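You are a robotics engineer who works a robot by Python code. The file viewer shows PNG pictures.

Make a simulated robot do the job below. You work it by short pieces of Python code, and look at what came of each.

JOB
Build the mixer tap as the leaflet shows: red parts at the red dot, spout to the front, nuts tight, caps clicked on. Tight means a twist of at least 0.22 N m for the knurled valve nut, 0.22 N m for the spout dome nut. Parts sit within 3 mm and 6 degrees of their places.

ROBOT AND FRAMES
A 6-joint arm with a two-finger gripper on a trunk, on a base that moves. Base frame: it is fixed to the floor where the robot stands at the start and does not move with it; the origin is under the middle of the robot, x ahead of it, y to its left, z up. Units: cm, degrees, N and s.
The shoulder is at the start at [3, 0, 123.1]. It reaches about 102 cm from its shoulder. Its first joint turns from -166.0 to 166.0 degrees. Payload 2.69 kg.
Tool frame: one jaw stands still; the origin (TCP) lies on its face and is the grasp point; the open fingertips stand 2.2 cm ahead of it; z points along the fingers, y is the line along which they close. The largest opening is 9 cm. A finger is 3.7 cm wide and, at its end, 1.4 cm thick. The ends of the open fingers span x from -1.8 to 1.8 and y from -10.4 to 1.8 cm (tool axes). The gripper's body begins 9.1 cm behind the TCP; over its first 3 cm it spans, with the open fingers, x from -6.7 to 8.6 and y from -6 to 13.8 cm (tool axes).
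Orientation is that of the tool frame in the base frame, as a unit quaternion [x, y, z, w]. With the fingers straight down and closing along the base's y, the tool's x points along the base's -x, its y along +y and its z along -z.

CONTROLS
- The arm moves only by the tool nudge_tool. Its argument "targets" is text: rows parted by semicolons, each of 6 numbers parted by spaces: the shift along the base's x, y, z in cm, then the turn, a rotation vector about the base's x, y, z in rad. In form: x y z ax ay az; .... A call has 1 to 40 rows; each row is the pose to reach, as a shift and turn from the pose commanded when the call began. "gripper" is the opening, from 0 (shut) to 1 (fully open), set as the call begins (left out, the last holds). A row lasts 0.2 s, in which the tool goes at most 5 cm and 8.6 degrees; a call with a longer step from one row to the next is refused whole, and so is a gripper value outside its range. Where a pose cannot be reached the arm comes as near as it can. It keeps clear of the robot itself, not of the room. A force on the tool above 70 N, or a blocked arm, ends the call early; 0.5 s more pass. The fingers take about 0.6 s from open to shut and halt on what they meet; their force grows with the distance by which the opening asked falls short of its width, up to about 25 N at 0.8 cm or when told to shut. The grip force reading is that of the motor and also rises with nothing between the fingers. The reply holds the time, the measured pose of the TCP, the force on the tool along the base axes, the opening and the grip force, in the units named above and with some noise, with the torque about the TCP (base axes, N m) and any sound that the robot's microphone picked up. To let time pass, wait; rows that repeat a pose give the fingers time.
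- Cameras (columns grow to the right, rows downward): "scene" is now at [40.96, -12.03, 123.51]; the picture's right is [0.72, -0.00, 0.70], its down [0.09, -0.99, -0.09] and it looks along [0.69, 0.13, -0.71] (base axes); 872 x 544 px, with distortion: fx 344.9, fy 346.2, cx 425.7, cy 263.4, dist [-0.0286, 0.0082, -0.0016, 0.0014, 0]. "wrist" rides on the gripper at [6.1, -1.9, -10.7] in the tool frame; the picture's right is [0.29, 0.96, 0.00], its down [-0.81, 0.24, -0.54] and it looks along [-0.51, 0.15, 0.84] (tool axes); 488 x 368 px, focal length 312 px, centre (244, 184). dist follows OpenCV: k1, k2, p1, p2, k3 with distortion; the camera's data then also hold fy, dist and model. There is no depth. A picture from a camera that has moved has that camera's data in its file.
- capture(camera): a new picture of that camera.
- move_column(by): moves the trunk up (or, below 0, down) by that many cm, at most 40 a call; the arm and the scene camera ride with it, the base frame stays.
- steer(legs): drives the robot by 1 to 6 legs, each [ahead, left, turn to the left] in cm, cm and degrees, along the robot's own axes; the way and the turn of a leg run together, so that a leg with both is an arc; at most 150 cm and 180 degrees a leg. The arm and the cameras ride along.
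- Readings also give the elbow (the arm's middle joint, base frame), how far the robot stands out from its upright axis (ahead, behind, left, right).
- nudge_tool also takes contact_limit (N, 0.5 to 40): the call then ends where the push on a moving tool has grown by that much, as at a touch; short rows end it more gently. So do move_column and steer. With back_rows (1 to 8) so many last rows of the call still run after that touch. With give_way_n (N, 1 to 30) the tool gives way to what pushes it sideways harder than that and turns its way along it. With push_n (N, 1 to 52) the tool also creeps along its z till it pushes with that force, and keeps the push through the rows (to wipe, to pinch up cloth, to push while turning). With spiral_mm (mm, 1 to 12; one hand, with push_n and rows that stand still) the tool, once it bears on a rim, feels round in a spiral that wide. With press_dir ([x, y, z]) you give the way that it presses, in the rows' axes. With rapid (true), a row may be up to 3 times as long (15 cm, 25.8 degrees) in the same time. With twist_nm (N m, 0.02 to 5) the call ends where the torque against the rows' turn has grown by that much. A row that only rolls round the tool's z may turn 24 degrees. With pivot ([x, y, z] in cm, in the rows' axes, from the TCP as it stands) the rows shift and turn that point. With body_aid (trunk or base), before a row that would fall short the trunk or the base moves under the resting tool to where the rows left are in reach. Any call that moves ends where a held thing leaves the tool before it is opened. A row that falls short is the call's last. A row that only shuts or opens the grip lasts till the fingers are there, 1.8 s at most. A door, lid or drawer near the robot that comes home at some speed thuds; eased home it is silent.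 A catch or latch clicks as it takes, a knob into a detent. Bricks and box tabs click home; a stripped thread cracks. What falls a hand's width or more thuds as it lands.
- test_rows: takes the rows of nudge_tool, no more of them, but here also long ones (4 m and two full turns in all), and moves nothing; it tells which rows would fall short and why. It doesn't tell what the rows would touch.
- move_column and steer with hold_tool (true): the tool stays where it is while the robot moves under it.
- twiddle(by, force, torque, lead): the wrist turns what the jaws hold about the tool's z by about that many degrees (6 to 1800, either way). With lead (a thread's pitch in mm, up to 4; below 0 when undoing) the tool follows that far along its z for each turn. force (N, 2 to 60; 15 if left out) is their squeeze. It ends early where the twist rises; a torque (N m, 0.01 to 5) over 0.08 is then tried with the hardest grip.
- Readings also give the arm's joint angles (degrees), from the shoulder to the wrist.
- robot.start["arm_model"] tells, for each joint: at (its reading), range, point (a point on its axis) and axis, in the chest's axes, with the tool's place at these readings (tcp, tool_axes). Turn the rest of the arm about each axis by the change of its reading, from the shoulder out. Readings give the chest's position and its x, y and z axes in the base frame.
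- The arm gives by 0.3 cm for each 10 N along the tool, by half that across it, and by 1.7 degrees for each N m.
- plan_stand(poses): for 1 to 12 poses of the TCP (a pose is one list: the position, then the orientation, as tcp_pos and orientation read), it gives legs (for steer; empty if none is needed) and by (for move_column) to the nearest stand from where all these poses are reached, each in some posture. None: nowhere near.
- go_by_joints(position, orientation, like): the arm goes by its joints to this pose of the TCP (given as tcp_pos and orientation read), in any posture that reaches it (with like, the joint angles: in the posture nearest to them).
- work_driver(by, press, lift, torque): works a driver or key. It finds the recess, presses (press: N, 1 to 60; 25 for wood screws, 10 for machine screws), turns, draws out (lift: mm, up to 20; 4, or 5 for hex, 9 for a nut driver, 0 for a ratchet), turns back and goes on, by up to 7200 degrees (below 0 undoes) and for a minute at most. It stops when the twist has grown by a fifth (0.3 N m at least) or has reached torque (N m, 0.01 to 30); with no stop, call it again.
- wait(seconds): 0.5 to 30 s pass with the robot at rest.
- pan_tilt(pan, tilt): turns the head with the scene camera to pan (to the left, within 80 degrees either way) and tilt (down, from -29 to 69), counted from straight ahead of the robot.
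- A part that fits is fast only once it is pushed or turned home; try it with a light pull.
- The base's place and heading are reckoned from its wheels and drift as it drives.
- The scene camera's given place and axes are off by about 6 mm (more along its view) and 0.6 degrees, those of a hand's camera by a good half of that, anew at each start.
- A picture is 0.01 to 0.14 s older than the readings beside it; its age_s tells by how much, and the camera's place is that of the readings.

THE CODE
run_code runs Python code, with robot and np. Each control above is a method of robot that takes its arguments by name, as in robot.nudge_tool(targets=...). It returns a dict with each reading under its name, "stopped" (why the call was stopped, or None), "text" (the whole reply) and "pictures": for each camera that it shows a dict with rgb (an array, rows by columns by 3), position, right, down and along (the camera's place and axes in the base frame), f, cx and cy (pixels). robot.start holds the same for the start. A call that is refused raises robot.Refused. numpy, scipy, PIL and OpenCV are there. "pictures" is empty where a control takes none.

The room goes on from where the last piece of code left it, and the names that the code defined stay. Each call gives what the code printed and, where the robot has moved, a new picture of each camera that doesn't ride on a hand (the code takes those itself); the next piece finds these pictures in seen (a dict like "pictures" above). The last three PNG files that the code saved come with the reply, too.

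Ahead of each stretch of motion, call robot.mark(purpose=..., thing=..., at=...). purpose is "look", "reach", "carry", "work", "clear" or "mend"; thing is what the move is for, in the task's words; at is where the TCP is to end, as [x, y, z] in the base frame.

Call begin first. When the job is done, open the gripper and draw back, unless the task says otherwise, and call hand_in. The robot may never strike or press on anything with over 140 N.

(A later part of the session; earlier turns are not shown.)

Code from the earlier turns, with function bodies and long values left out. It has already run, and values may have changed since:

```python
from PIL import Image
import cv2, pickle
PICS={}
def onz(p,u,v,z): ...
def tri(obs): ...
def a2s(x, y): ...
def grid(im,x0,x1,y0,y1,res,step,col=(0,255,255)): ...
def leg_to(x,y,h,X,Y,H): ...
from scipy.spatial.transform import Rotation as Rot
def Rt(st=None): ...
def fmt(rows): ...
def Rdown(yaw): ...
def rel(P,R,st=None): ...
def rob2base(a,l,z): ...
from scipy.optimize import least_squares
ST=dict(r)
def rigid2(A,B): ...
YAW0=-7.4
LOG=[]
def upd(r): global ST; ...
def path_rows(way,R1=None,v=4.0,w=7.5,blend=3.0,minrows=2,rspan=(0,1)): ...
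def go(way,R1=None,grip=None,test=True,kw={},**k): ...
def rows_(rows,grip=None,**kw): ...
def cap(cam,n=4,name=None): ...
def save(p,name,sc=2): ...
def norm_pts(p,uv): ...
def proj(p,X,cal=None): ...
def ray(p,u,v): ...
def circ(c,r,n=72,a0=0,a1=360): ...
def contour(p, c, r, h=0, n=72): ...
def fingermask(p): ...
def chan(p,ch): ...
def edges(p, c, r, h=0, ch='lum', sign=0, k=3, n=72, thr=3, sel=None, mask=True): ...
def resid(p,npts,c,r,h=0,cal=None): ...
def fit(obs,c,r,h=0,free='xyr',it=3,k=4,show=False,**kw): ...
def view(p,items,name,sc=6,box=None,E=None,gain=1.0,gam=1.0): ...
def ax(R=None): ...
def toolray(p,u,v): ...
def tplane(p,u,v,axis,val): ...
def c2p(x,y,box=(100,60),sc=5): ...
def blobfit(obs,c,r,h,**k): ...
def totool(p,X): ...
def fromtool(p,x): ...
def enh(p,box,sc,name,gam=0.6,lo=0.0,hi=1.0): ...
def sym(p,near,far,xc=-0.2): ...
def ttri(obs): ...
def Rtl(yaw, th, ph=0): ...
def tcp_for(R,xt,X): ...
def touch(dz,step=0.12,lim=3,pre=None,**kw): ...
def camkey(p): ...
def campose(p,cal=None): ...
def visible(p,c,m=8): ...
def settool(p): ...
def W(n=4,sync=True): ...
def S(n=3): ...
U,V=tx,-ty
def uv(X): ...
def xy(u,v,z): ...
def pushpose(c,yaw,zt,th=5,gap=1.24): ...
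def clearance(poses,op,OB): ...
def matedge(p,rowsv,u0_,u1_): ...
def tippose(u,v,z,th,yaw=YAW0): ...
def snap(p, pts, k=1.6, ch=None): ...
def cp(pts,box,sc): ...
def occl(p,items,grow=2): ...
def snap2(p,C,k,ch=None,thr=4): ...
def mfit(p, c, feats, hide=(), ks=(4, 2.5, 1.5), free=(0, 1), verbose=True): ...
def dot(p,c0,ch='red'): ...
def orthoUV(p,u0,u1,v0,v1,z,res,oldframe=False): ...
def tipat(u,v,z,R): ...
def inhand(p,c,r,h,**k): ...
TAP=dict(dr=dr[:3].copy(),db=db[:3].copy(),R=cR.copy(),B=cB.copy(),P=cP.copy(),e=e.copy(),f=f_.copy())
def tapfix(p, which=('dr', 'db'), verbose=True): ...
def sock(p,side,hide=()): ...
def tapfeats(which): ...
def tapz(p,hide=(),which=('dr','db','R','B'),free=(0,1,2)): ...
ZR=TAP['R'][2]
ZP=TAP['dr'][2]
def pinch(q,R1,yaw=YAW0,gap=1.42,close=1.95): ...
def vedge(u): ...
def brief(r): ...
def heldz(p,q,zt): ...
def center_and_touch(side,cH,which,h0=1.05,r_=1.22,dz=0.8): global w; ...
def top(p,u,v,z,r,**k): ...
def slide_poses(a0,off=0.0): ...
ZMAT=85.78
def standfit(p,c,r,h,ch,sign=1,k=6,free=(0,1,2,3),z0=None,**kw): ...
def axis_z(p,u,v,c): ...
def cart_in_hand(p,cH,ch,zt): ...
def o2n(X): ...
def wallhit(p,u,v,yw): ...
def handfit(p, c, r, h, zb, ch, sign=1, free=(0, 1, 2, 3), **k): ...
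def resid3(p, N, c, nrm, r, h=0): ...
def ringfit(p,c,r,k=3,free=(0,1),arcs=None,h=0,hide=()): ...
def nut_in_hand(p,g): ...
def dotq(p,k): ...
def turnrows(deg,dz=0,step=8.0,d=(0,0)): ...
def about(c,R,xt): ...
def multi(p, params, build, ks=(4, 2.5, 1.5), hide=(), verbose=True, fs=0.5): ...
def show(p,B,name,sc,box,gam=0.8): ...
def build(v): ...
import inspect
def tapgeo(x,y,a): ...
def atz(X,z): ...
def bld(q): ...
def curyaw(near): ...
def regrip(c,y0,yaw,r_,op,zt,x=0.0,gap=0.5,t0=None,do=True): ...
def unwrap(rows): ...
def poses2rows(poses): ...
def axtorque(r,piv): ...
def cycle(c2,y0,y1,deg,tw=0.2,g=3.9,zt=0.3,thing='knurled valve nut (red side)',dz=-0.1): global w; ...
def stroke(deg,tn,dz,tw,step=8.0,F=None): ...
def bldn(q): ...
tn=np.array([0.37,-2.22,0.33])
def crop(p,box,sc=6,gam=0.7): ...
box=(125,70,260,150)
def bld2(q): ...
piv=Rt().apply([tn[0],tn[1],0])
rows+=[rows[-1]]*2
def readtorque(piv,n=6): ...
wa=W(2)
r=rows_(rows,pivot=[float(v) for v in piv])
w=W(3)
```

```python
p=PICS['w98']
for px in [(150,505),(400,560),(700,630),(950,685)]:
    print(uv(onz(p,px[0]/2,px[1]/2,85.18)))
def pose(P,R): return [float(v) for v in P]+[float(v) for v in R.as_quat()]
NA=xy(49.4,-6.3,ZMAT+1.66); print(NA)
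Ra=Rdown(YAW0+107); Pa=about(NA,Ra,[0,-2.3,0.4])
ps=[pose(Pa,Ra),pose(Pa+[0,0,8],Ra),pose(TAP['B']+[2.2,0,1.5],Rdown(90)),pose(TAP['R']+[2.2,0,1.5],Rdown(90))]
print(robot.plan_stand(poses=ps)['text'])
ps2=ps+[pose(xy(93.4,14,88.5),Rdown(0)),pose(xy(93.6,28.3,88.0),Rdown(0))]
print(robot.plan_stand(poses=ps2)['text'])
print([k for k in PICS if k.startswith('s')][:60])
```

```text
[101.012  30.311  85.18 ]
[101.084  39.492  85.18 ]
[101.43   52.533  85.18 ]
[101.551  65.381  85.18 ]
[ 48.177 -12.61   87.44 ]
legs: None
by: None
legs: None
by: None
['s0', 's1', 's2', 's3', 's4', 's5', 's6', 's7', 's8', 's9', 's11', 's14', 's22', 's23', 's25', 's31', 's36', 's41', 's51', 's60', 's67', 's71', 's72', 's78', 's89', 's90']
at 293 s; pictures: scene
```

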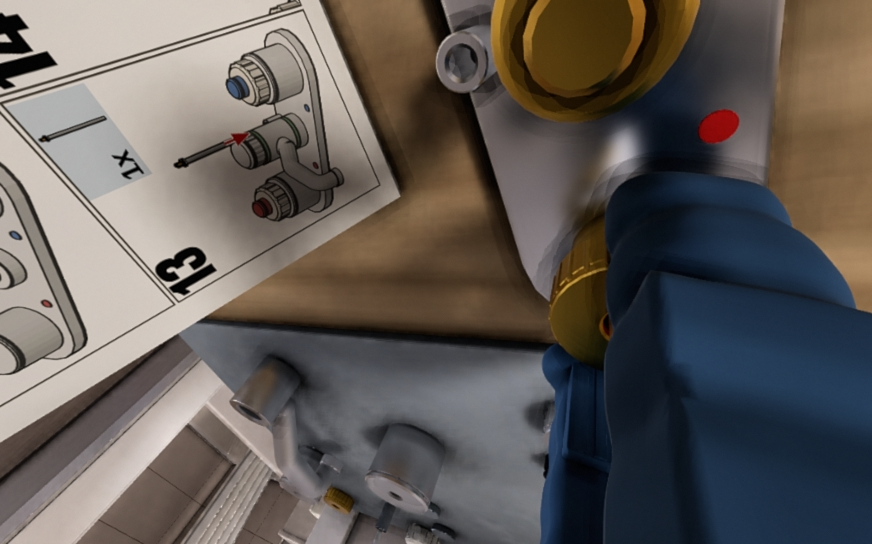

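```python
out=[]
for r in LOG:
    if 'stands out' not in r or 'robot x, y, heading' not in r: continue
    x,y,h=r['robot x, y, heading']; m=Rt(r).as_matrix()
    if m[2,2]>-0.998: continue
    yaw=np.degrees(np.arctan2(m[1,0],m[0,0])); d=np.array(r['tcp_pos'][:2])-[x,y]
    for k,az in zip((0,2,3),(h,h+90,h-90)):
        so=r['stands out'][k]
        if so>27.3:
            a=np.radians(az); s_=so-d@[np.cos(a),np.sin(a)]
            out.append((round((yaw-az+180)%360-180),round(s_,1),'ALR'[(0,2,3).index(k)],r['opening']))
out=sorted(set(out)); 
last=None
for o in out:
    if last is None or abs(o[0]-last[0])>2 or abs(o[1]-last[1])>0.5: print(o); last=o
```

```text
(-180, np.float64(4.5), 'A', 2.35)
(-180, np.float64(5.4), 'A', 1.84)
(-172, np.float64(5.4), 'A', 4.36)
(-170, np.float64(6.0), 'L', 4.32)
(-150, np.float64(5.7), 'A', 4.24)
(-93, np.float64(6.0), 'R', 0.84)
(-80, np.float64(5.9), 'A', 4.32)
(-80, np.float64(7.1), 'A', 5.38)
(-53, np.float64(7.3), 'A', 4.24)
(-50, np.float64(7.6), 'A', 4.34)
(-19, np.float64(8.9), 'A', 4.24)
(-5, np.float64(8.8), 'A', 4.35)
(1, np.float64(8.7), 'A', 4.23)
(8, np.float64(8.1), 'A', 6.63)
(28, np.float64(9.7), 'A', 4.35)
(37, np.float64(10.7), 'R', 4.24)
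(40, np.float64(11.0), 'R', 4.34)
(58, np.float64(11.8), 'A', 4.26)
(71, np.float64(11.7), 'R', 4.24)
(85, np.float64(10.9), 'R', 4.35)
(90, np.float64(11.4), 'L', 2.25)
(93, np.float64(11.3), 'R', 4.24)
(98, np.float64(11.1), 'R', 6.63)
(118, np.float64(10.6), 'R', 4.35)
(146, np.float64(7.7), 'A', 4.24)
(177, np.float64(5.8), 'A', 0.87)
(177, np.float64(6.4), 'A', 0.84)
(178, np.float64(4.8), 'A', 0.31)
(180, np.float64(5.5), 'A', 3.36)
(180, np.float64(8.7), 'A', 3.36)
at 293 s; pictures: none, as the robot has not moved
```

```python
def testpose(P,R,pre=[[0,0,10,0,0,0]]):
    t=robot.test_rows(targets=fmt(pre+[rel(P,R)])); return t['text']
for yaw in (-158,-150,-143):
  for th in (3,5):
    for ph in (10,12,14,16):
        R=Rtl(yaw,th,ph); P=about(NA,R,[0,-2.3,0.65]); t=testpose(P,R)
        print(yaw,th,ph,t[:110])
        if 'every' in t: break
```

```text
-158 3 10 would fall short: row 2 (row 2: the arm is stretched; short by 0.8 cm and 1.0 degrees; the last pose is in rea
-158 3 12 every row is in reach
-158 5 10 would fall short: row 2 (row 2: joint 6 at its end (1 is at the shoulder); short by 36.0 cm and 30.0 degrees; 
-158 5 12 would fall short: row 2 (row 2: joint 6 at its end (1 is at the shoulder); short by 30.2 cm and 25.0 degrees; 
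-158 5 14 every row is in reach
-150 3 10 would fall short: row 2 (row 2: the arm is stretched; short by 1.3 cm and 1.0 degrees; the last pose is in rea
-150 3 12 every row is in reach
-150 5 10 would fall short: row 2 (row 2: the arm is stretched; short by 0.8 cm and 1.0 degrees; the last pose is in rea
-150 5 12 every row is in reach
-143 3 10 would fall short: row 2 (row 2: the arm is stretched; short by 1.7 cm and 2.0 degrees; no clear posture reache
-143 3 12 would fall short: row 2 (row 2: the arm is stretched; short by 0.8 cm and 1.0 degrees; the last pose is in rea
-143 3 14 every row is in reach
-143 5 10 would fall short: row 2 (row 2: the arm is stretched; short by 1.2 cm and 1.0 degrees; the last pose is in rea
-143 5 12 every row is in reach
at 293 s; pictures: scene
```

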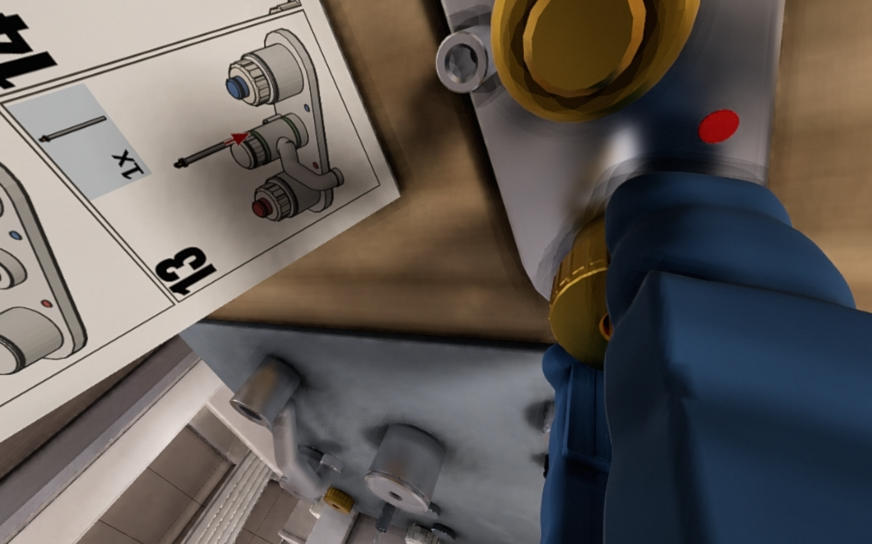

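```python
def go(way,R1=None,grip=None,test=True,kw={},first=False,**k):
    rows=path_rows(way,R1,**k)
    if first: rows=[[0]*6]+rows
    if test:
        t=robot.test_rows(targets=fmt(rows))
        if 'every row' not in t['text']: raise Exception(t['text'])
    a=dict(targets=fmt(rows),**kw)
    if grip is not None: a['gripper']=float(np.clip(grip/9.0,0,1))
    r=upd(robot.nudge_tool(**a)); brief(r); return r
w=W(2)
RA=Rtl(-150,4,12.5); PA=about(NA,RA,[0,-2.65,0.65])
P0=np.array(ST['tcp_pos']); ya=Rt().apply([0,1,0])
robot.mark(purpose='reach',thing='knurled valve nut (blue side)',at=[float(v) for v in PA])
way=[P0+ya*0.35+[0,0,0.6],atz(P0+ya*0.4,101),atz(PA+3.5*U+3*V,101),PA-RA.apply([0,0,1])*5.5]
r=go(way,RA,grip=5.4,first=True,rspan=(0.04,0.6),blend=4)
w=W(3); save(w,'c.png'); print(r['stands out'],r['joint angles'])
```

```text
t 298.8 tcp [48.43, -10.08, 93.72] yaw -150.5 zax [-12.7  -2.7] F [0.4, 0.3, -0.5] M [-0.02, 0.0, 0.01] open 5.37 gf 0.0 j7 158.1  
[89.4, 27.0, 29.0, 27.0] [-15.5, 75.6, 0.0, 39.3, 1.3, 51.7, 158.1]
at 299 s; pictures: scene, c.png
```

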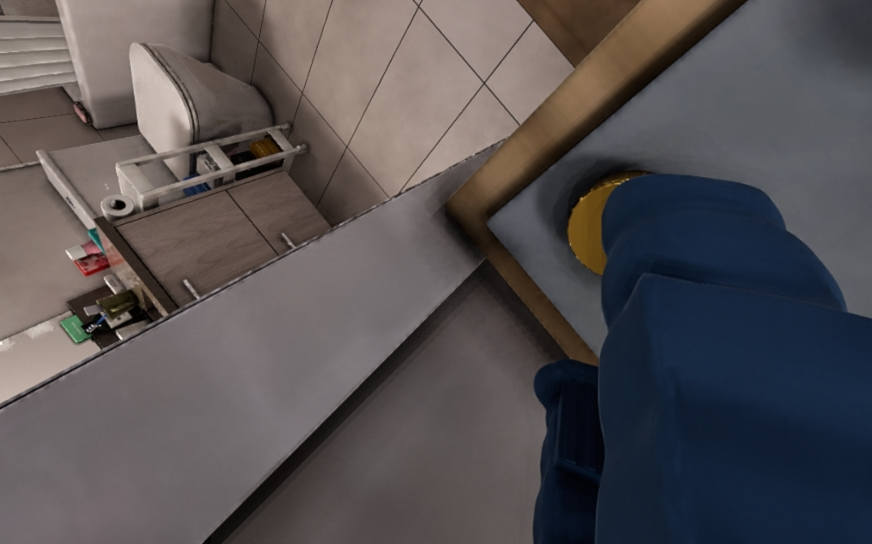

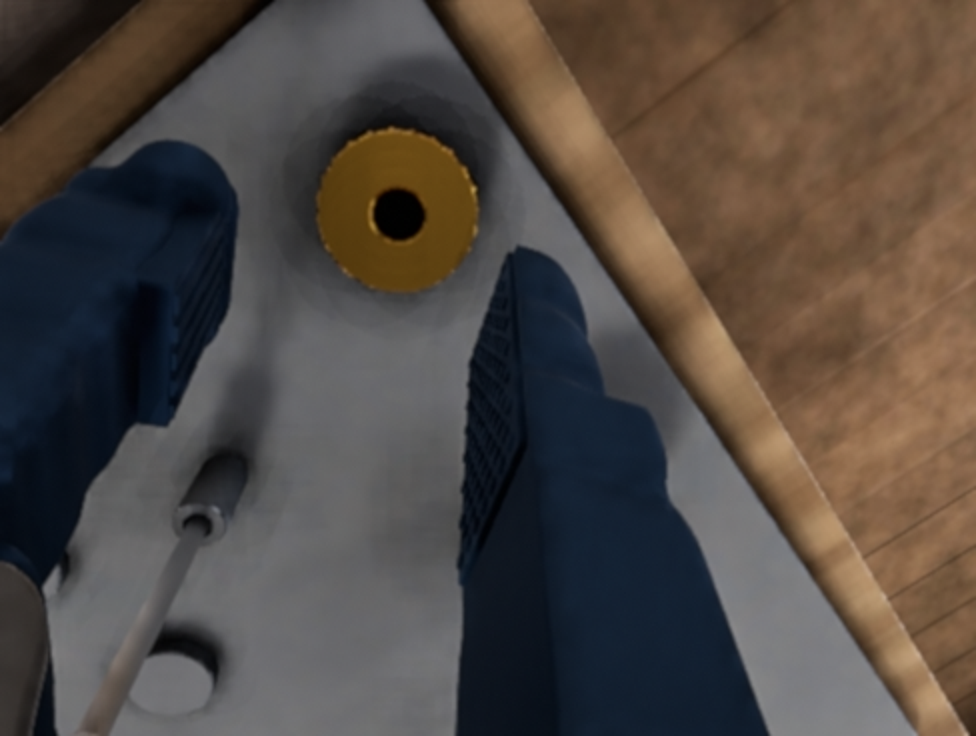

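```python
g=onz(w,398/2,211/2,ZMAT+1.66); print(g,uv(g))
qa=standfit(w,g,2.17,1.66,'yellow' if False else 'red',1,free=(0,1,2)); print(qa,standfit.rms)
ca=mfit(w,g,[(-0.08,2.17,0,None),(0,0.68,0,None)],ks=(4,2,1.5),free=(0,1,2)); 
cb=mfit(w,g,[(-0.08,2.17,0,None),(0,0.68,0,None)],ks=(4,2,1.5)); print(totool(w,cb))
view(w,[tuple(cb-[0,0,0.08])+(2.17,0),tuple(cb)+(0.68,0)],'c.png',sc=6,E=mfit.E)
# rod holder for later
print(uv(onz(w,225/2,465/2,ZMAT)))
```

```text
[ 48.027 -12.799  87.44 ] [49.276 -6.507 87.44 ]
[ 48.073 -12.76   87.44    2.218   1.66 ] 0.22
mfit [ 48.039 -12.788  87.897] n [89, 90] med 0.23
mfit [ 48.074 -12.761  87.44 ] n [82, 90] med 0.64
[ 0.179 -2.649  6.217]
[59.443 -3.575 85.78 ]
at 299 s; pictures: c.png
```

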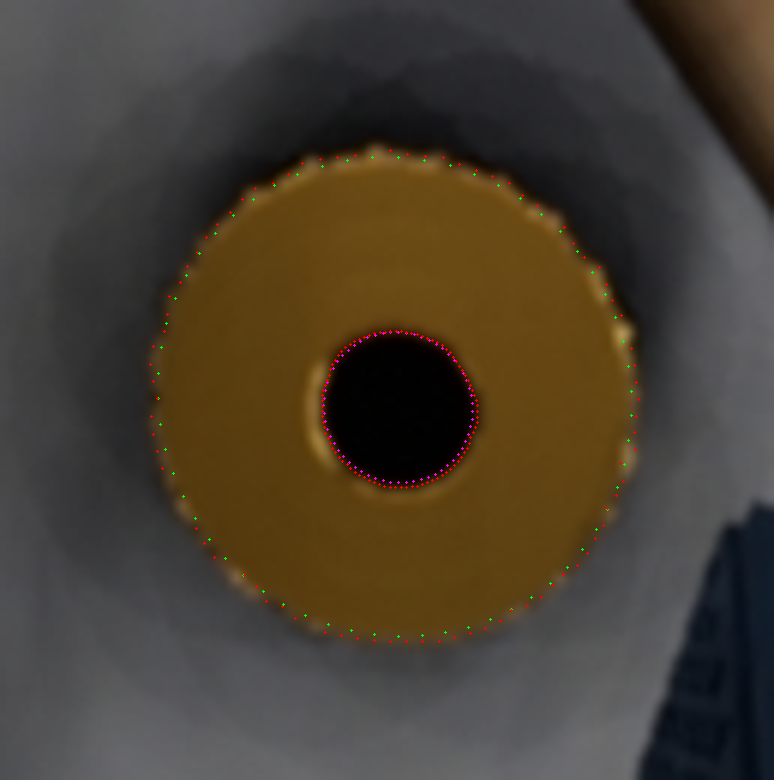

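```python
NA=cb.copy()
P1=about(NA,RA,[0.08,-2.6,1.0])
robot.mark(purpose='reach',thing='knurled valve nut (blue side)',at=[float(v) for v in P1-[0,0,0.4]])
pre=path_rows([P1],RA,v=0.5)
r=touch(0.8,0.1,2.5,pre=pre)
w=W(3); save(w,'c.png'); print(totool(w,NA), w['tcp'][2]-ZMAT, r['stands out'])
c_=mfit(w,NA,[(0,2.08,0,(0,70)),(-0.08,2.2,0,(180,75)),(0,0.7,0,None)],ks=(4,2,1.5)); print(totool(w,c_))
```

```text
t 303.2 tcp [46.92, -10.4, 88.29] yaw -149.9 zax [-12.7  -2.8] F [-1.1, 0.1, 0.0] M [0.04, -0.1, 0.01] open 5.37 gf 0.1 j7 157.9 STOP stopped in row 19: the force on the tool changed by as much as was ask 
[-0.178 -2.765  0.571] 2.4392719071146445 [90.9, 27.0, 29.6, 27.0]
mfit [ 47.973 -12.766  87.44 ] n [28, 37, 90] med 0.13
[-0.09  -2.72   0.594]
at 303 s; pictures: scene, c.png
```

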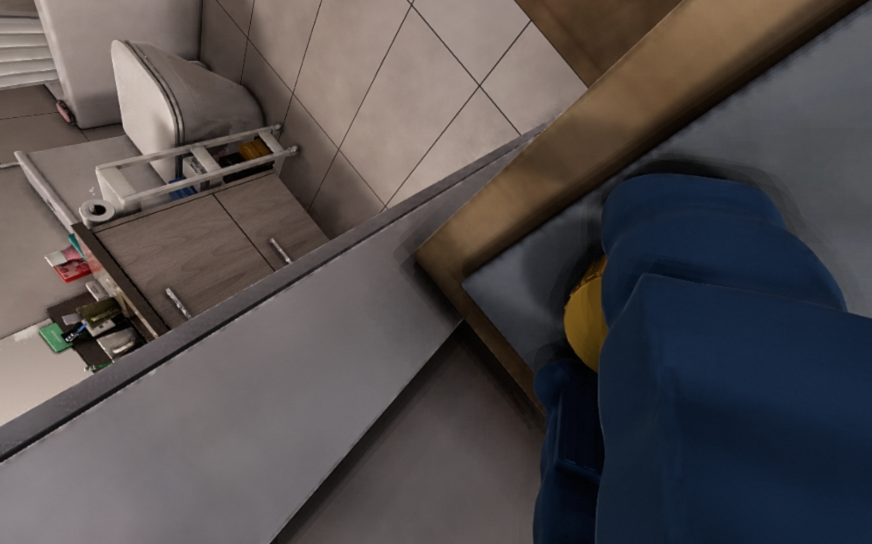

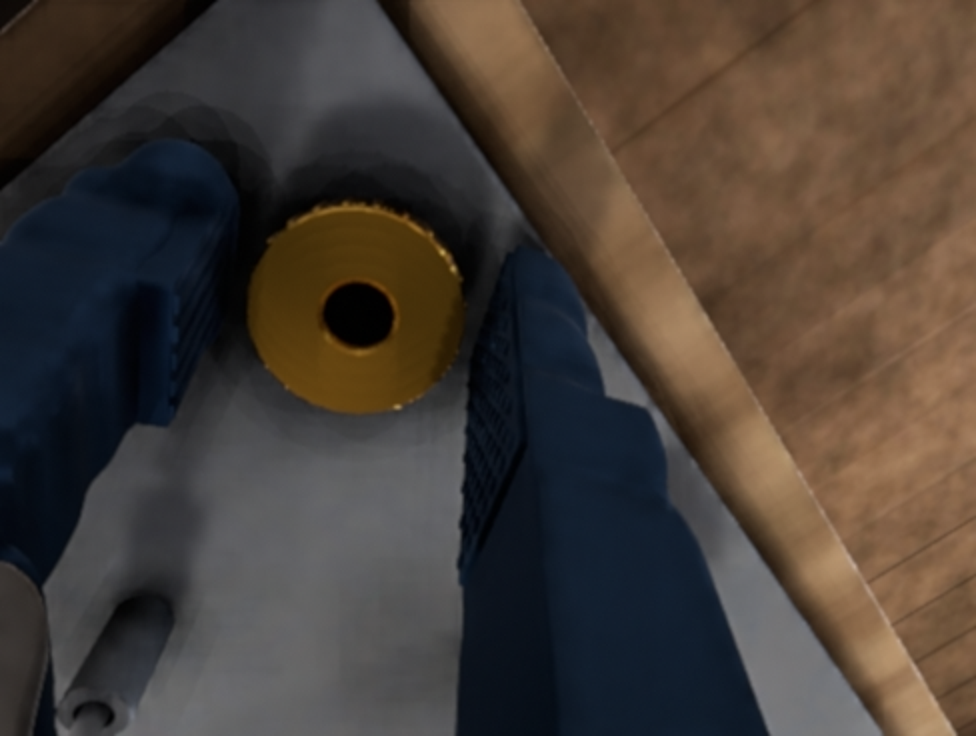

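```python
yh=Rt().apply([0,1,0]); yh[2]=0; yh/=np.linalg.norm(yh)
s_=-yh*0.42+[0,0,0.03]
r=rows_([list(s_*0.7),list(s_),list(s_)],grip=3.7)
w=W(3); save(w,'c.png')
```

```text
t 304.0 tcp [47.24, -10.74, 88.28] yaw -150.1 zax [-12.9  -2.9] F [-0.6, 0.0, 0.4] M [0.04, -0.02, -0.02] open 4.36 gf 19.1 j7 158.1
at 304 s; pictures: scene, c.png
```

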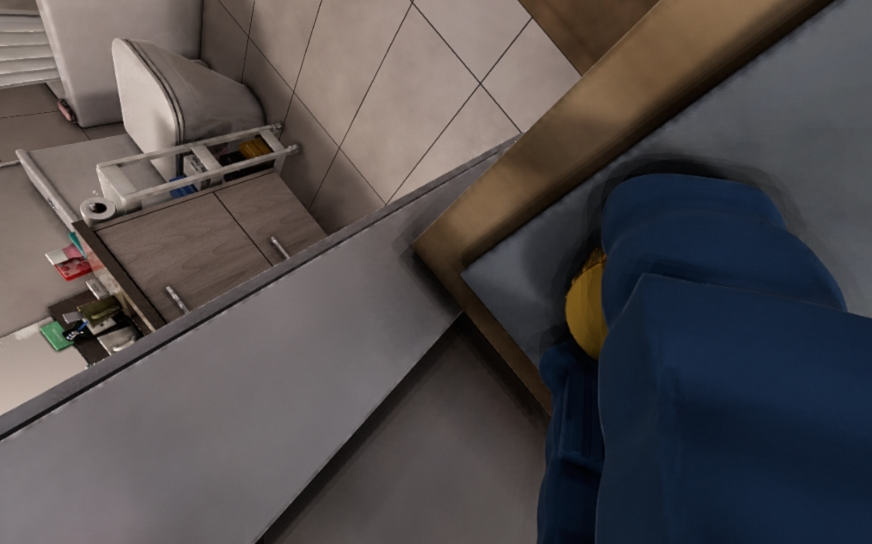

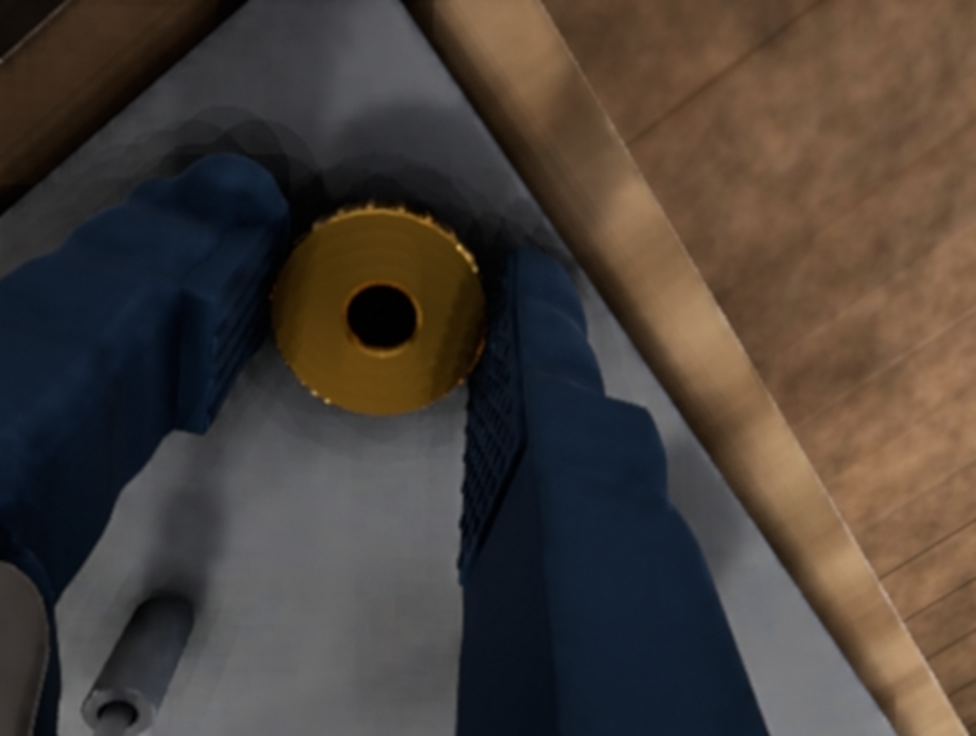

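```python
def fly_poses(way,a0,a1,v=4.0,w=8.0,blend=4.0,rspan=(0,1),lspan=None,minrows=2,maxrows=40):
    P0=np.array(ST['tcp_pos'],float); pts=[P0]+[np.array(p,float) for p in way]; dense=[pts[0]]
    for i in range(1,len(pts)):
        if i<len(pts)-1:
            a,b,c=pts[i-1],pts[i],pts[i+1]; la,lc=np.linalg.norm(b-a),np.linalg.norm(c-b)
            p=b+(a-b)*min(blend,la/2)/max(la,1e-9); q=b+(c-b)*min(blend,lc/2)/max(lc,1e-9)
            dense+=[(1-t)**2*p+2*t*(1-t)*b+t*t*q for t in np.linspace(0,1,9)]
        else: dense.append(pts[i])
    dense=np.array(dense); s=np.r_[0,np.cumsum(np.linalg.norm(np.diff(dense,axis=0),axis=1))]; L=s[-1]
    a0=np.array(a0,float); a1=np.array(a1,float); lspan=lspan or rspan
    for n in range(minrows,maxrows+1):
        t=np.linspace(0,1,n+1); a=0.2 if n>3 else 1e-6
        u=np.where(t<a,t*t/(2*a),np.where(t>1-a,(1-a)-(1-t)**2/(2*a),t-a/2))/(1-a)
        t0,t1=np.interp(rspan,u,t); ur=np.clip((t-t0)/(t1-t0),0,1); ul=np.clip((u-lspan[0])/(lspan[1]-lspan[0]),0,1)
        Rs=[Rtl(a0[0]+(a1[0]-a0[0])*x,a0[1]+(a1[1]-a0[1])*y,a0[2]+(a1[2]-a0[2])*y) for x,y in zip(ur,ul)]
        da=max(np.degrees((Rs[i+1]*Rs[i].inv()).magnitude()) for i in range(n))
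        if np.diff(u).max()*L<=v and da<=w: break
    else: assert np.diff(u).max()*L<=4.9 and da<=8.4,('too long',np.diff(u).max()*L,da)
    return [(np.array([np.interp(ui*L,s,dense[:,k]) for k in range(3)]),R) for ui,R in zip(u[1:],Rs[1:])]
SUP=np.array([(-180,6.7),(-150,6.7),(-120,6.7),(-80,7.2),(-50,7.7),(-19,8.9),(0,8.8),(28,9.7),(40,11),(58,11.8),(71,11.8),(90,11.4),(118,10.7),(146,7.8),(180,6.7)])
def handpts(P,R):
    a=np.radians(SUP[:,0]); X=[np.c_[SUP[:,1]*np.cos(a),SUP[:,1]*np.sin(a),np.full(len(a),z)] for z in (-7.8,-14)]
    return P+R.apply(np.concatenate(X))
def roomcheck(poses):
    wall=99;leaf=99
    for P,R in poses:
        X=handpts(P,R); u=X@U; v=X@V; z=X[:,2]
        wall=min(wall,(v+14.5-1.3*((u>75)&(u<86)&(z>108))).min())
        d=(u-(79.3-(np.minimum(z,111)-85.2)*np.tan(np.radians(30))))*np.cos(np.radians(30))
        leaf=min(leaf,np.maximum(np.maximum(d,39.7-v),z-111).min())
    return round(wall,1),round(leaf,1)
def fly(way,a0,a1,grip=None,first=False,do=True,kw={},**k):
    poses=fly_poses(way,a0,a1,**k); rows=poses2rows(poses)
    if first: rows=[[0]*6]+rows
    t=robot.test_rows(targets=fmt(rows))['text']; rc=roomcheck(poses); print(len(rows),'rows; wall, leaflet',rc,t[:200] if 'every' not in t else '')
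    if not do: return poses
    assert 'every row' in t and min(rc)>1.0
    return rows_(rows,grip=grip,**kw)
# nut axis in the tool frame, as it stood on the mat
nA=Rt().inv().apply([0,0,1]); cA=totool(w,mfit(w,NA,[(0,2.08,0,(0,70)),(-0.08,2.2,0,(180,75)),(0,0.7,0,None)],ks=(4,2,1.5))); print(nA,cA)
RB=Rtl(100,2,12.5); PB=about(atz(TAP['B'],97.0),RB,cA)
P0=np.array(ST['tcp_pos'])
way=[atz(P0+1.0*U+0.5*V,102),xy(66,8,102),xy(87,24,100.5),atz(PB,100),PB]
ps=fly(way,(-150,4,12.5),(100,2,12.5),rspan=(0.14,0.97),do=False,maxrows=40,w=8.3)
```

```text
mfit [ 48.163 -12.659  87.44 ] n [23, 28, 90] med 0.37
[ 0.219  0.066 -0.973] [-0.112 -2.259  0.804]
Traceback (most recent call last):
  File "code127", line 45, in <module>
    ps=fly(way,(-150,4,12.5),(100,2,12.5),rspan=(0.14,0.97),do=False,maxrows=40,w=8.3)
  File "code127", line 34, in fly
    poses=fly_poses(way,a0,a1,**k); rows=poses2rows(poses)
  File "code127", line 19, in fly_poses
    else: assert np.diff(u).max()*L<=4.9 and da<=8.4,('too long',np.diff(u).max()*L,da)
                 ^^^^^^^^^^^^^^^^^^^^^^^^^^^^^^^^^^^
AssertionError: ('too long', np.float64(2.7801944047363385), np.float64(9.070817316342673))
at 304 s; pictures: none, as the robot has not moved
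```

```python
cA=np.array([-0.11,-2.26,0.65])
RB=Rtl(72,2,12.5); PB=about(atz(TAP['B'],97.0),RB,cA)
way=[atz(P0+1.0*U+0.5*V,102),xy(66,8,102),xy(87,24,100.5),atz(PB,100),PB]
robot.mark(purpose='carry',thing='knurled valve nut (blue side)',at=[float(v) for v in about(atz(TAP['B'],90.6),RB,cA)])
r=fly(way,(-150,4,12.5),(72,2,12.5),rspan=(0.14,0.97),maxrows=40,w=8.3)
w=W(3); save(w,'c.png')
```

```text
39 rows; wall, leaflet (np.float64(2.9), np.float64(10.8)) 
t 313.0 tcp [95.36, 39.34, 97.65] yaw 72.2 zax [ 6.  10.8] F [0.3, 0.1, -0.3] M [0.0, 0.02, -0.02] open 4.36 gf 19.3 j7 -89.7
at 313 s; pictures: scene, c.png
```

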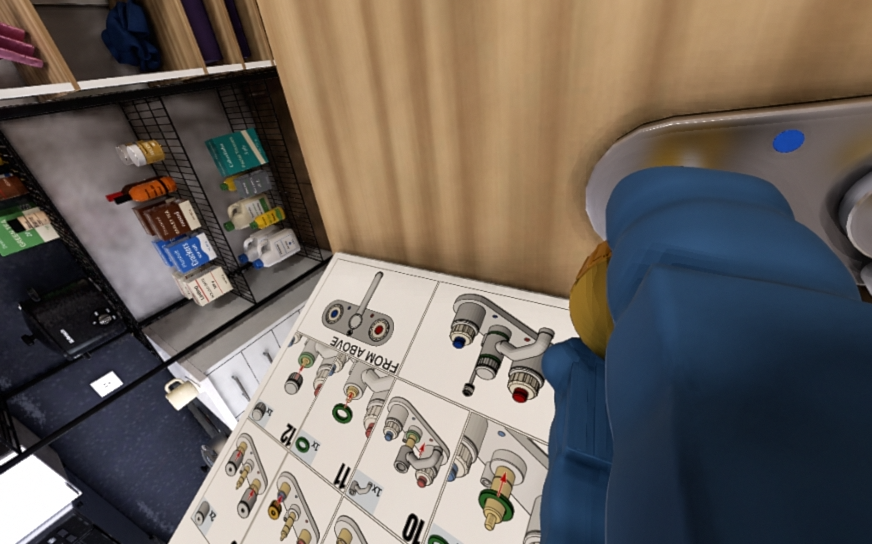

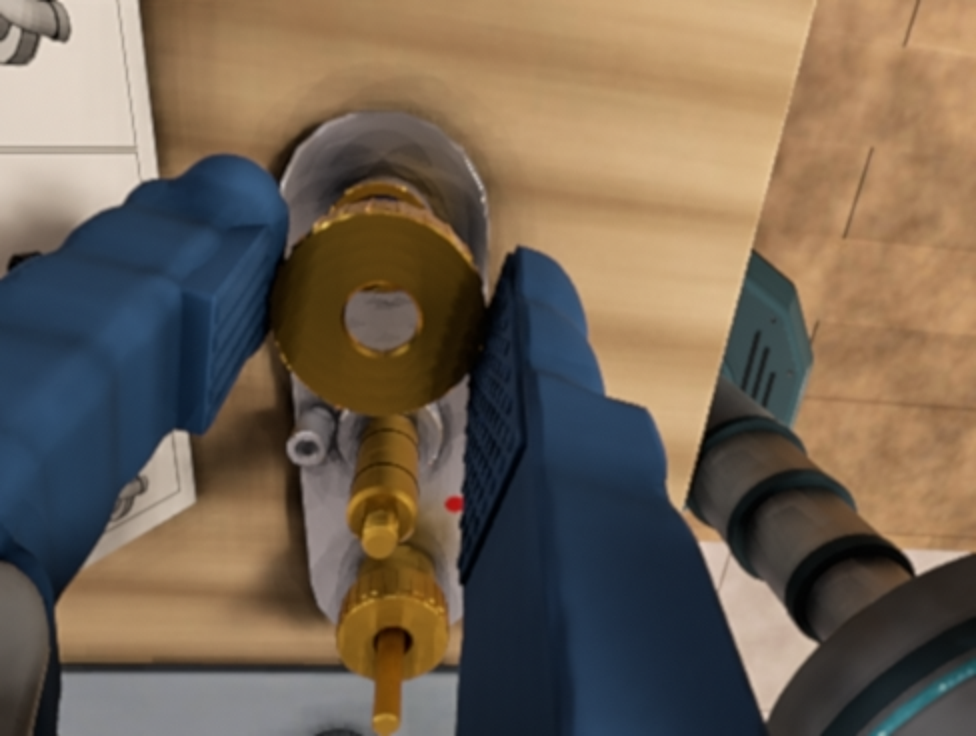

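```python
def circ3(c,n,r,N=90):
    n=np.array(n,float)/np.linalg.norm(n); a=np.cross(n,[0,1,0.01]); a/=np.linalg.norm(a); b=np.cross(n,a)
    t=np.linspace(0,2*np.pi,N,endpoint=False); return np.array(c)+r*(np.outer(np.cos(t),a)+np.outer(np.sin(t),b))
def polyd(E,C):
    A=C; B=np.roll(C,-1,0); d=B-A; L=(d**2).sum(1)
    t=np.clip(((E[:,None]-A)*d).sum(2)/L,0,1); Q=A+t[...,None]*d; D=np.linalg.norm(E[:,None]-Q,axis=2); j=D.argmin(1)
    sg=np.sign(d[j,0]*(E-A[j])[:,1]-d[j,1]*(E-A[j])[:,0]); return D[np.arange(len(E)),j]*sg
def gfit(p,params,build,ks=(4,2.5,1.5),hide=(),fs=0.5,usemask=True,prior=None):
    # build -> list of (centre, normal, r, arc) in the base frame; arc=(angle from the camera's side, half width) or None
    params=np.array(params,float); m=occl(p,hide); o,_=campose(p)
    for k in ks:
        data=[]
        for i,(c,n,r_,arc) in enumerate(build(params)):
            X=circ3(c,n,r_); C=proj(p,X); E=snap2(p,C,k); ok=~np.isnan(E[:,0])
            if arc is not None:
                n=np.array(n)/np.linalg.norm(n); a=(o-c)-n*((o-c)@n); a/=np.linalg.norm(a); b=np.cross(n,a)
                an=np.degrees(np.arctan2((X-c)@b,(X-c)@a)); okk=np.zeros(len(an),bool)
                for ar in (arc if isinstance(arc,list) else [arc]): okk|=np.abs((an-ar[0]+180)%360-180)<=ar[1]
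                ok&=okk
            if usemask:
                for j in np.where(ok)[0]:
                    if m[int(round(E[j,1])),int(round(E[j,0]))]: ok[j]=False
            if ok.sum(): data.append((i,E[ok]))
        def f(x):
            B=build(x); return np.concatenate([polyd(E,proj(p,circ3(*B[i][:3],N=180))) for i,E in data]+([prior(x)] if prior else []))
        s=least_squares(f,params,loss='cauchy',f_scale=fs,diff_step=None); params=s.x
    gfit.E=np.concatenate([d[1] for d in data]); print('gfit',params,[len(d[1]) for d in data],'med',np.median(np.abs(s.fun)).round(2)); return params
def gview(p,B,name,sc=6,E=None,box=None,gam=1.0):
    Cs=[proj(p,circ3(*b[:3],N=120)) for b in B]; a=np.concatenate(Cs)
    box=box or (int(a[:,0].min()-20),int(a[:,1].min()-20),int(a[:,0].max()+20),int(a[:,1].max()+20))
    im=crop(p,box,sc,gam); cols=[(0,255,0),(255,0,255),(0,255,255),(255,255,0),(255,80,80),(255,255,255)]
    for i,C in enumerate(Cs):
        for q_ in C[::2]: cv2.circle(im,tuple(int(round(v)) for v in (q_-box[:2]+0.5)*sc-0.5),1,cols[i%6],-1)
    if E is not None:
        for q_ in E: cv2.circle(im,tuple(int(round(v)) for v in (q_-box[:2]+0.5)*sc-0.5),1,(255,0,0),-1)
    Image.fromarray(im).save(name)
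def nutb(x):
    Rm=Rot.from_quat(w['quat']); n=Rm.apply([x[3],x[4],-1]); n/=np.linalg.norm(n); c=fromtool(w,x[:3])
    return [(c,n,2.08,(0,70)),(c-0.08*n,n,2.2,(180,75)),(c,n,0.73,(180,70)),(c-1.6*n,n,2.2,(0,40))]
xa=gfit(w,[-0.11,-2.26,0.65,0.22,0.03],nutb); gview(w,nutb(xa),'c.png',E=gfit.E)
def bld3(q):
    T=tapgeo(*q[:3]); dz=q[3]
    return [(atz(T['R'],93.85+dz),0.46,0,(180,100)),(atz(T['P'],ZP+7.82+dz),0.48,0,(180,100)),(atz(T['P'],ZP+6.46+dz),1.056,0,[(110,35),(-110,35)]),
            (atz(T['G'],ZP+2.0+dz),0.74,0,None),(atz(T['G'],ZP+2.0+dz),0.30,0,None),(atz(T['dr'],ZP+dz),0.425,0,None),(atz(T['R'],90.19+dz),2.2,0,[(130,40),(-130,40)]),(atz(T['B'],ZR+dz),1.76,0,(0,30))]
qq=multi(w,[92.4,32.6,87.2,0],bld3,ks=(5,3,2,1.5),hide=[tuple(fromtool(w,xa[:3]))+(2.2,1.6)])
view(w,[tuple(b[0])+(b[1],b[2]) for b in bld3(qq)],'d.png',sc=4,box=(120,70,260,368),E=multi.E)
```

```text
gfit [-0.04  -2.274  0.688  0.245  0.063] [25, 29, 35, 19] med 0.38
multi [92.223 32.833 86.009 -0.072] n [22, 50, 30, 85, 72, 53, 34, 11] med 0.44
at 313 s; pictures: c.png, d.png
```

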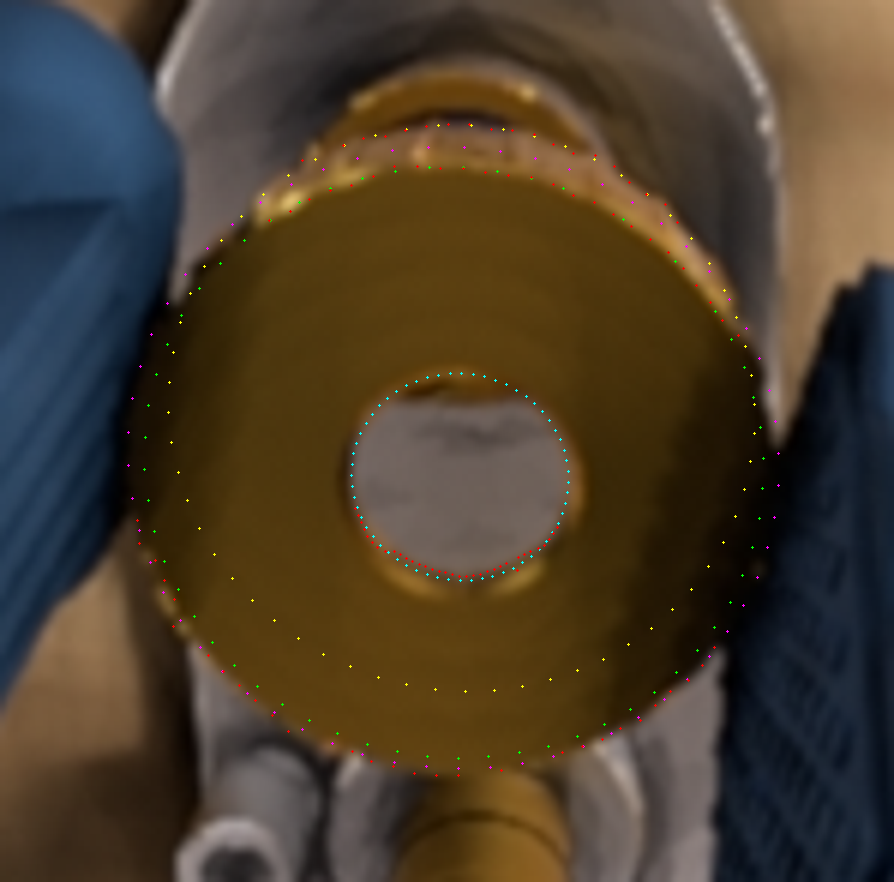

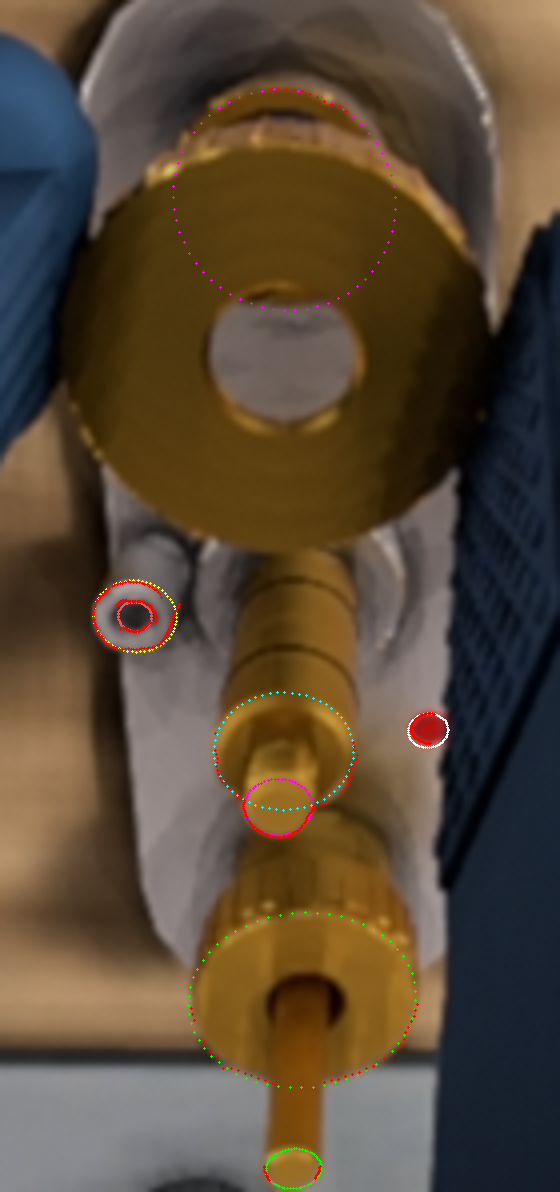

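```python
T=tapgeo(*qq[:3]); print(T['B'])
cA=np.array([-0.05,-2.27,0.68]); RB=Rtl(72,3,13.2)
r=go([about(atz(T['B'],94.55+qq[3]),RB,cA)],RB,v=1.0)
w=W(3); save(w,'c.png')
xa=gfit(w,[-0.05,-2.27,0.68,0.24,0.06],nutb)
gview(w,nutb(xa)+[(atz(T['B'],93.85+qq[3]),[0,0,1],0.46,None)],'d.png')
```

```text
[92.747 40.49  89.007]
t 314.2 tcp [94.86, 39.6, 95.23] yaw 72.1 zax [ 6.6 11.7] F [0.1, -0.5, -1.4] M [0.02, -0.02, -0.02] open 4.36 gf 19.8 j7 -85.0  
gfit [-0.041 -2.277  0.699  0.25   0.065] [25, 29, 35, 16] med 0.39
at 314 s; pictures: scene, c.png, d.png
```

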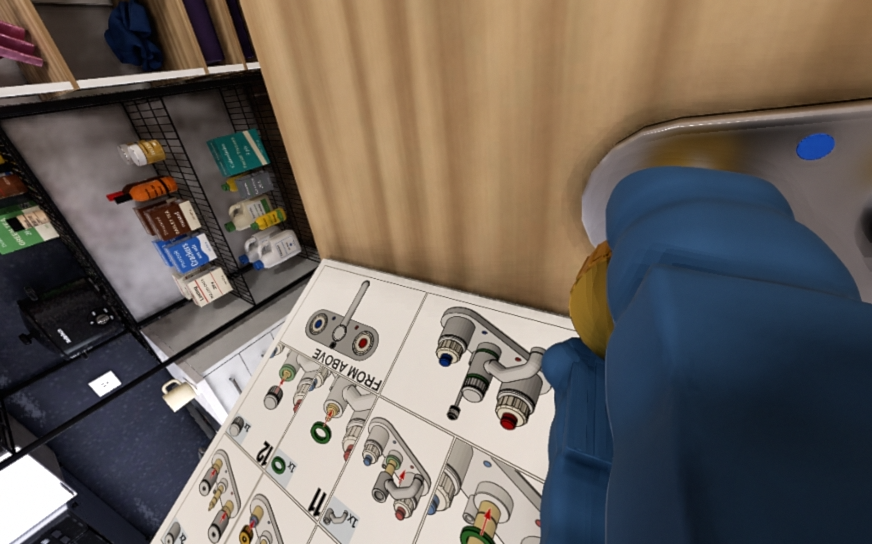

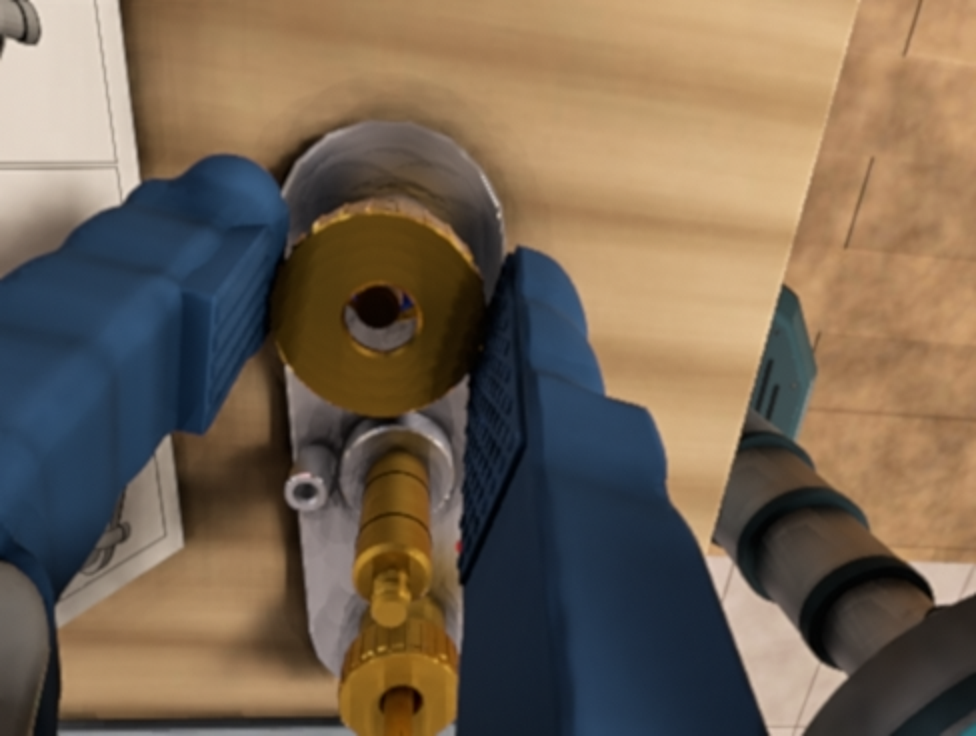

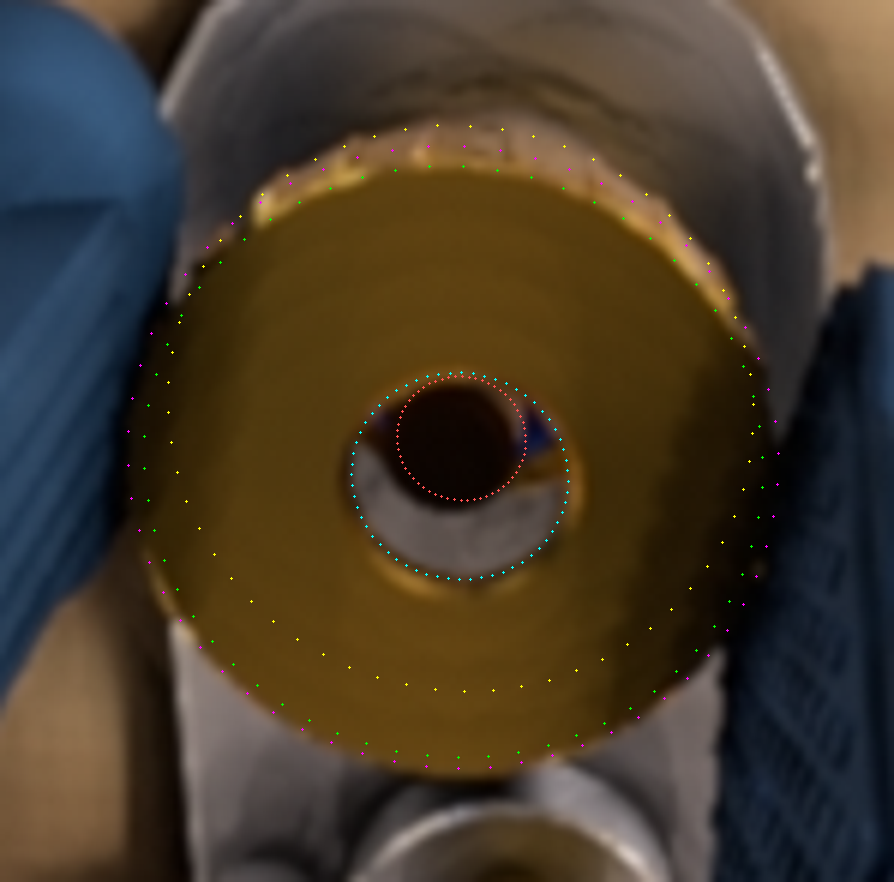

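```python
cn=fromtool(w,xa[:3]); st=onz(w,(447/6+119.5),(443/6+80-0.5),93.8)
qq=multi(w,qq,lambda q:bld3(q)[1:5]+[bld3(q)[6]],ks=(3,2,1.5),hide=[tuple(cn)+(2.2,1.6)]); T=tapgeo(*qq[:3]); print('nut',cn,'B',T['B'])
Cs=[proj(w,circ3(*b[:3],N=120)) for b in nutb(xa)]; a=np.concatenate(Cs); bx=(int(a[:,0].min()-20),int(a[:,1].min()-20))
st=onz(w,(448+0.5)/6+bx[0]-0.5,(445+0.5)/6+bx[1]-0.5,93.8); print('stem',st)
```

```text
multi [92.266 32.805 86.304  0.121] n [45, 34, 81, 70, 9] med 0.37
nut [92.778 40.432 94.619] B [92.751 40.464 89.007]
stem [92.651 40.456 93.8  ]
at 314 s; pictures: none, as the robot has not moved
```

```python
d=np.array([-0.06,0.03,0])
pre=[list(d+[0,0,-z])+[0,0,0] for z in (0.2,0.45,0.8,1.3,1.8,2.3,2.8,3.2,3.5)]
r=touch(0.9,0.09,2.2,pre=pre)
w=W(3); save(w,'c.png'); xa=gfit(w,xa,nutb); print(fromtool(w,xa[:3]))
```

```text
t 317.8 tcp [94.89, 39.45, 91.42] yaw 72.3 zax [ 7.  11.5] F [0.0, 0.2, -2.4] M [-0.02, -0.06, -0.01] open 4.36 gf 20.2 j7 -80.2 STOP stopped in row 16: the force on the tool changed by as much as was ask 
gfit [-0.026 -2.275  0.741  0.267  0.045] [31, 34, 19, 20] med 0.3
[92.663 40.696 90.6  ]
at 318 s; pictures: scene, c.png
```

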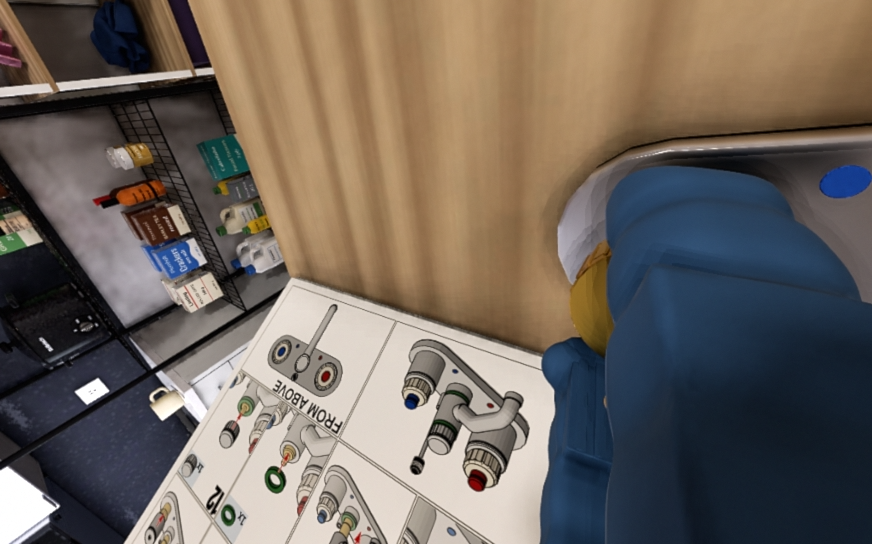

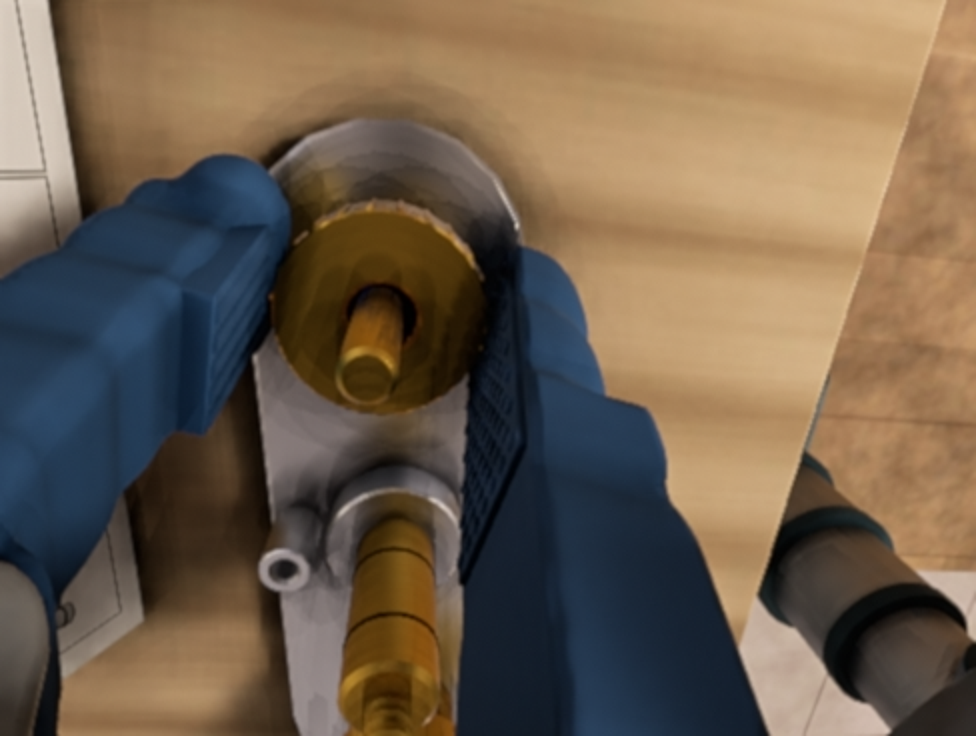

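```python
s=S(2); save(s,'c.png')
print('bottom right',uv(onz(s,293,278,85.18)),'mid',uv(onz(s,540,353,85.18)))
for k in ('s89','s90'):
    print(k,PICS[k]['tcp'])
print(uv(onz(PICS['s90'],879/2,213/2,85.18)))
print([ (k,PICS[k]['tcp'].round(1)) for k in PICS if k.startswith('s')][-4:])
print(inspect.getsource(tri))
```

```text
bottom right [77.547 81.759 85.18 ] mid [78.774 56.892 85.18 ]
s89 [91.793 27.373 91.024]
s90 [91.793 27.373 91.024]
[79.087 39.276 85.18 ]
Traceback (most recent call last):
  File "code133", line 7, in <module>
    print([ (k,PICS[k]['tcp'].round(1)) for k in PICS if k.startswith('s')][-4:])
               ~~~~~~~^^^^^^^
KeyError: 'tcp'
at 318 s; pictures: c.png
```

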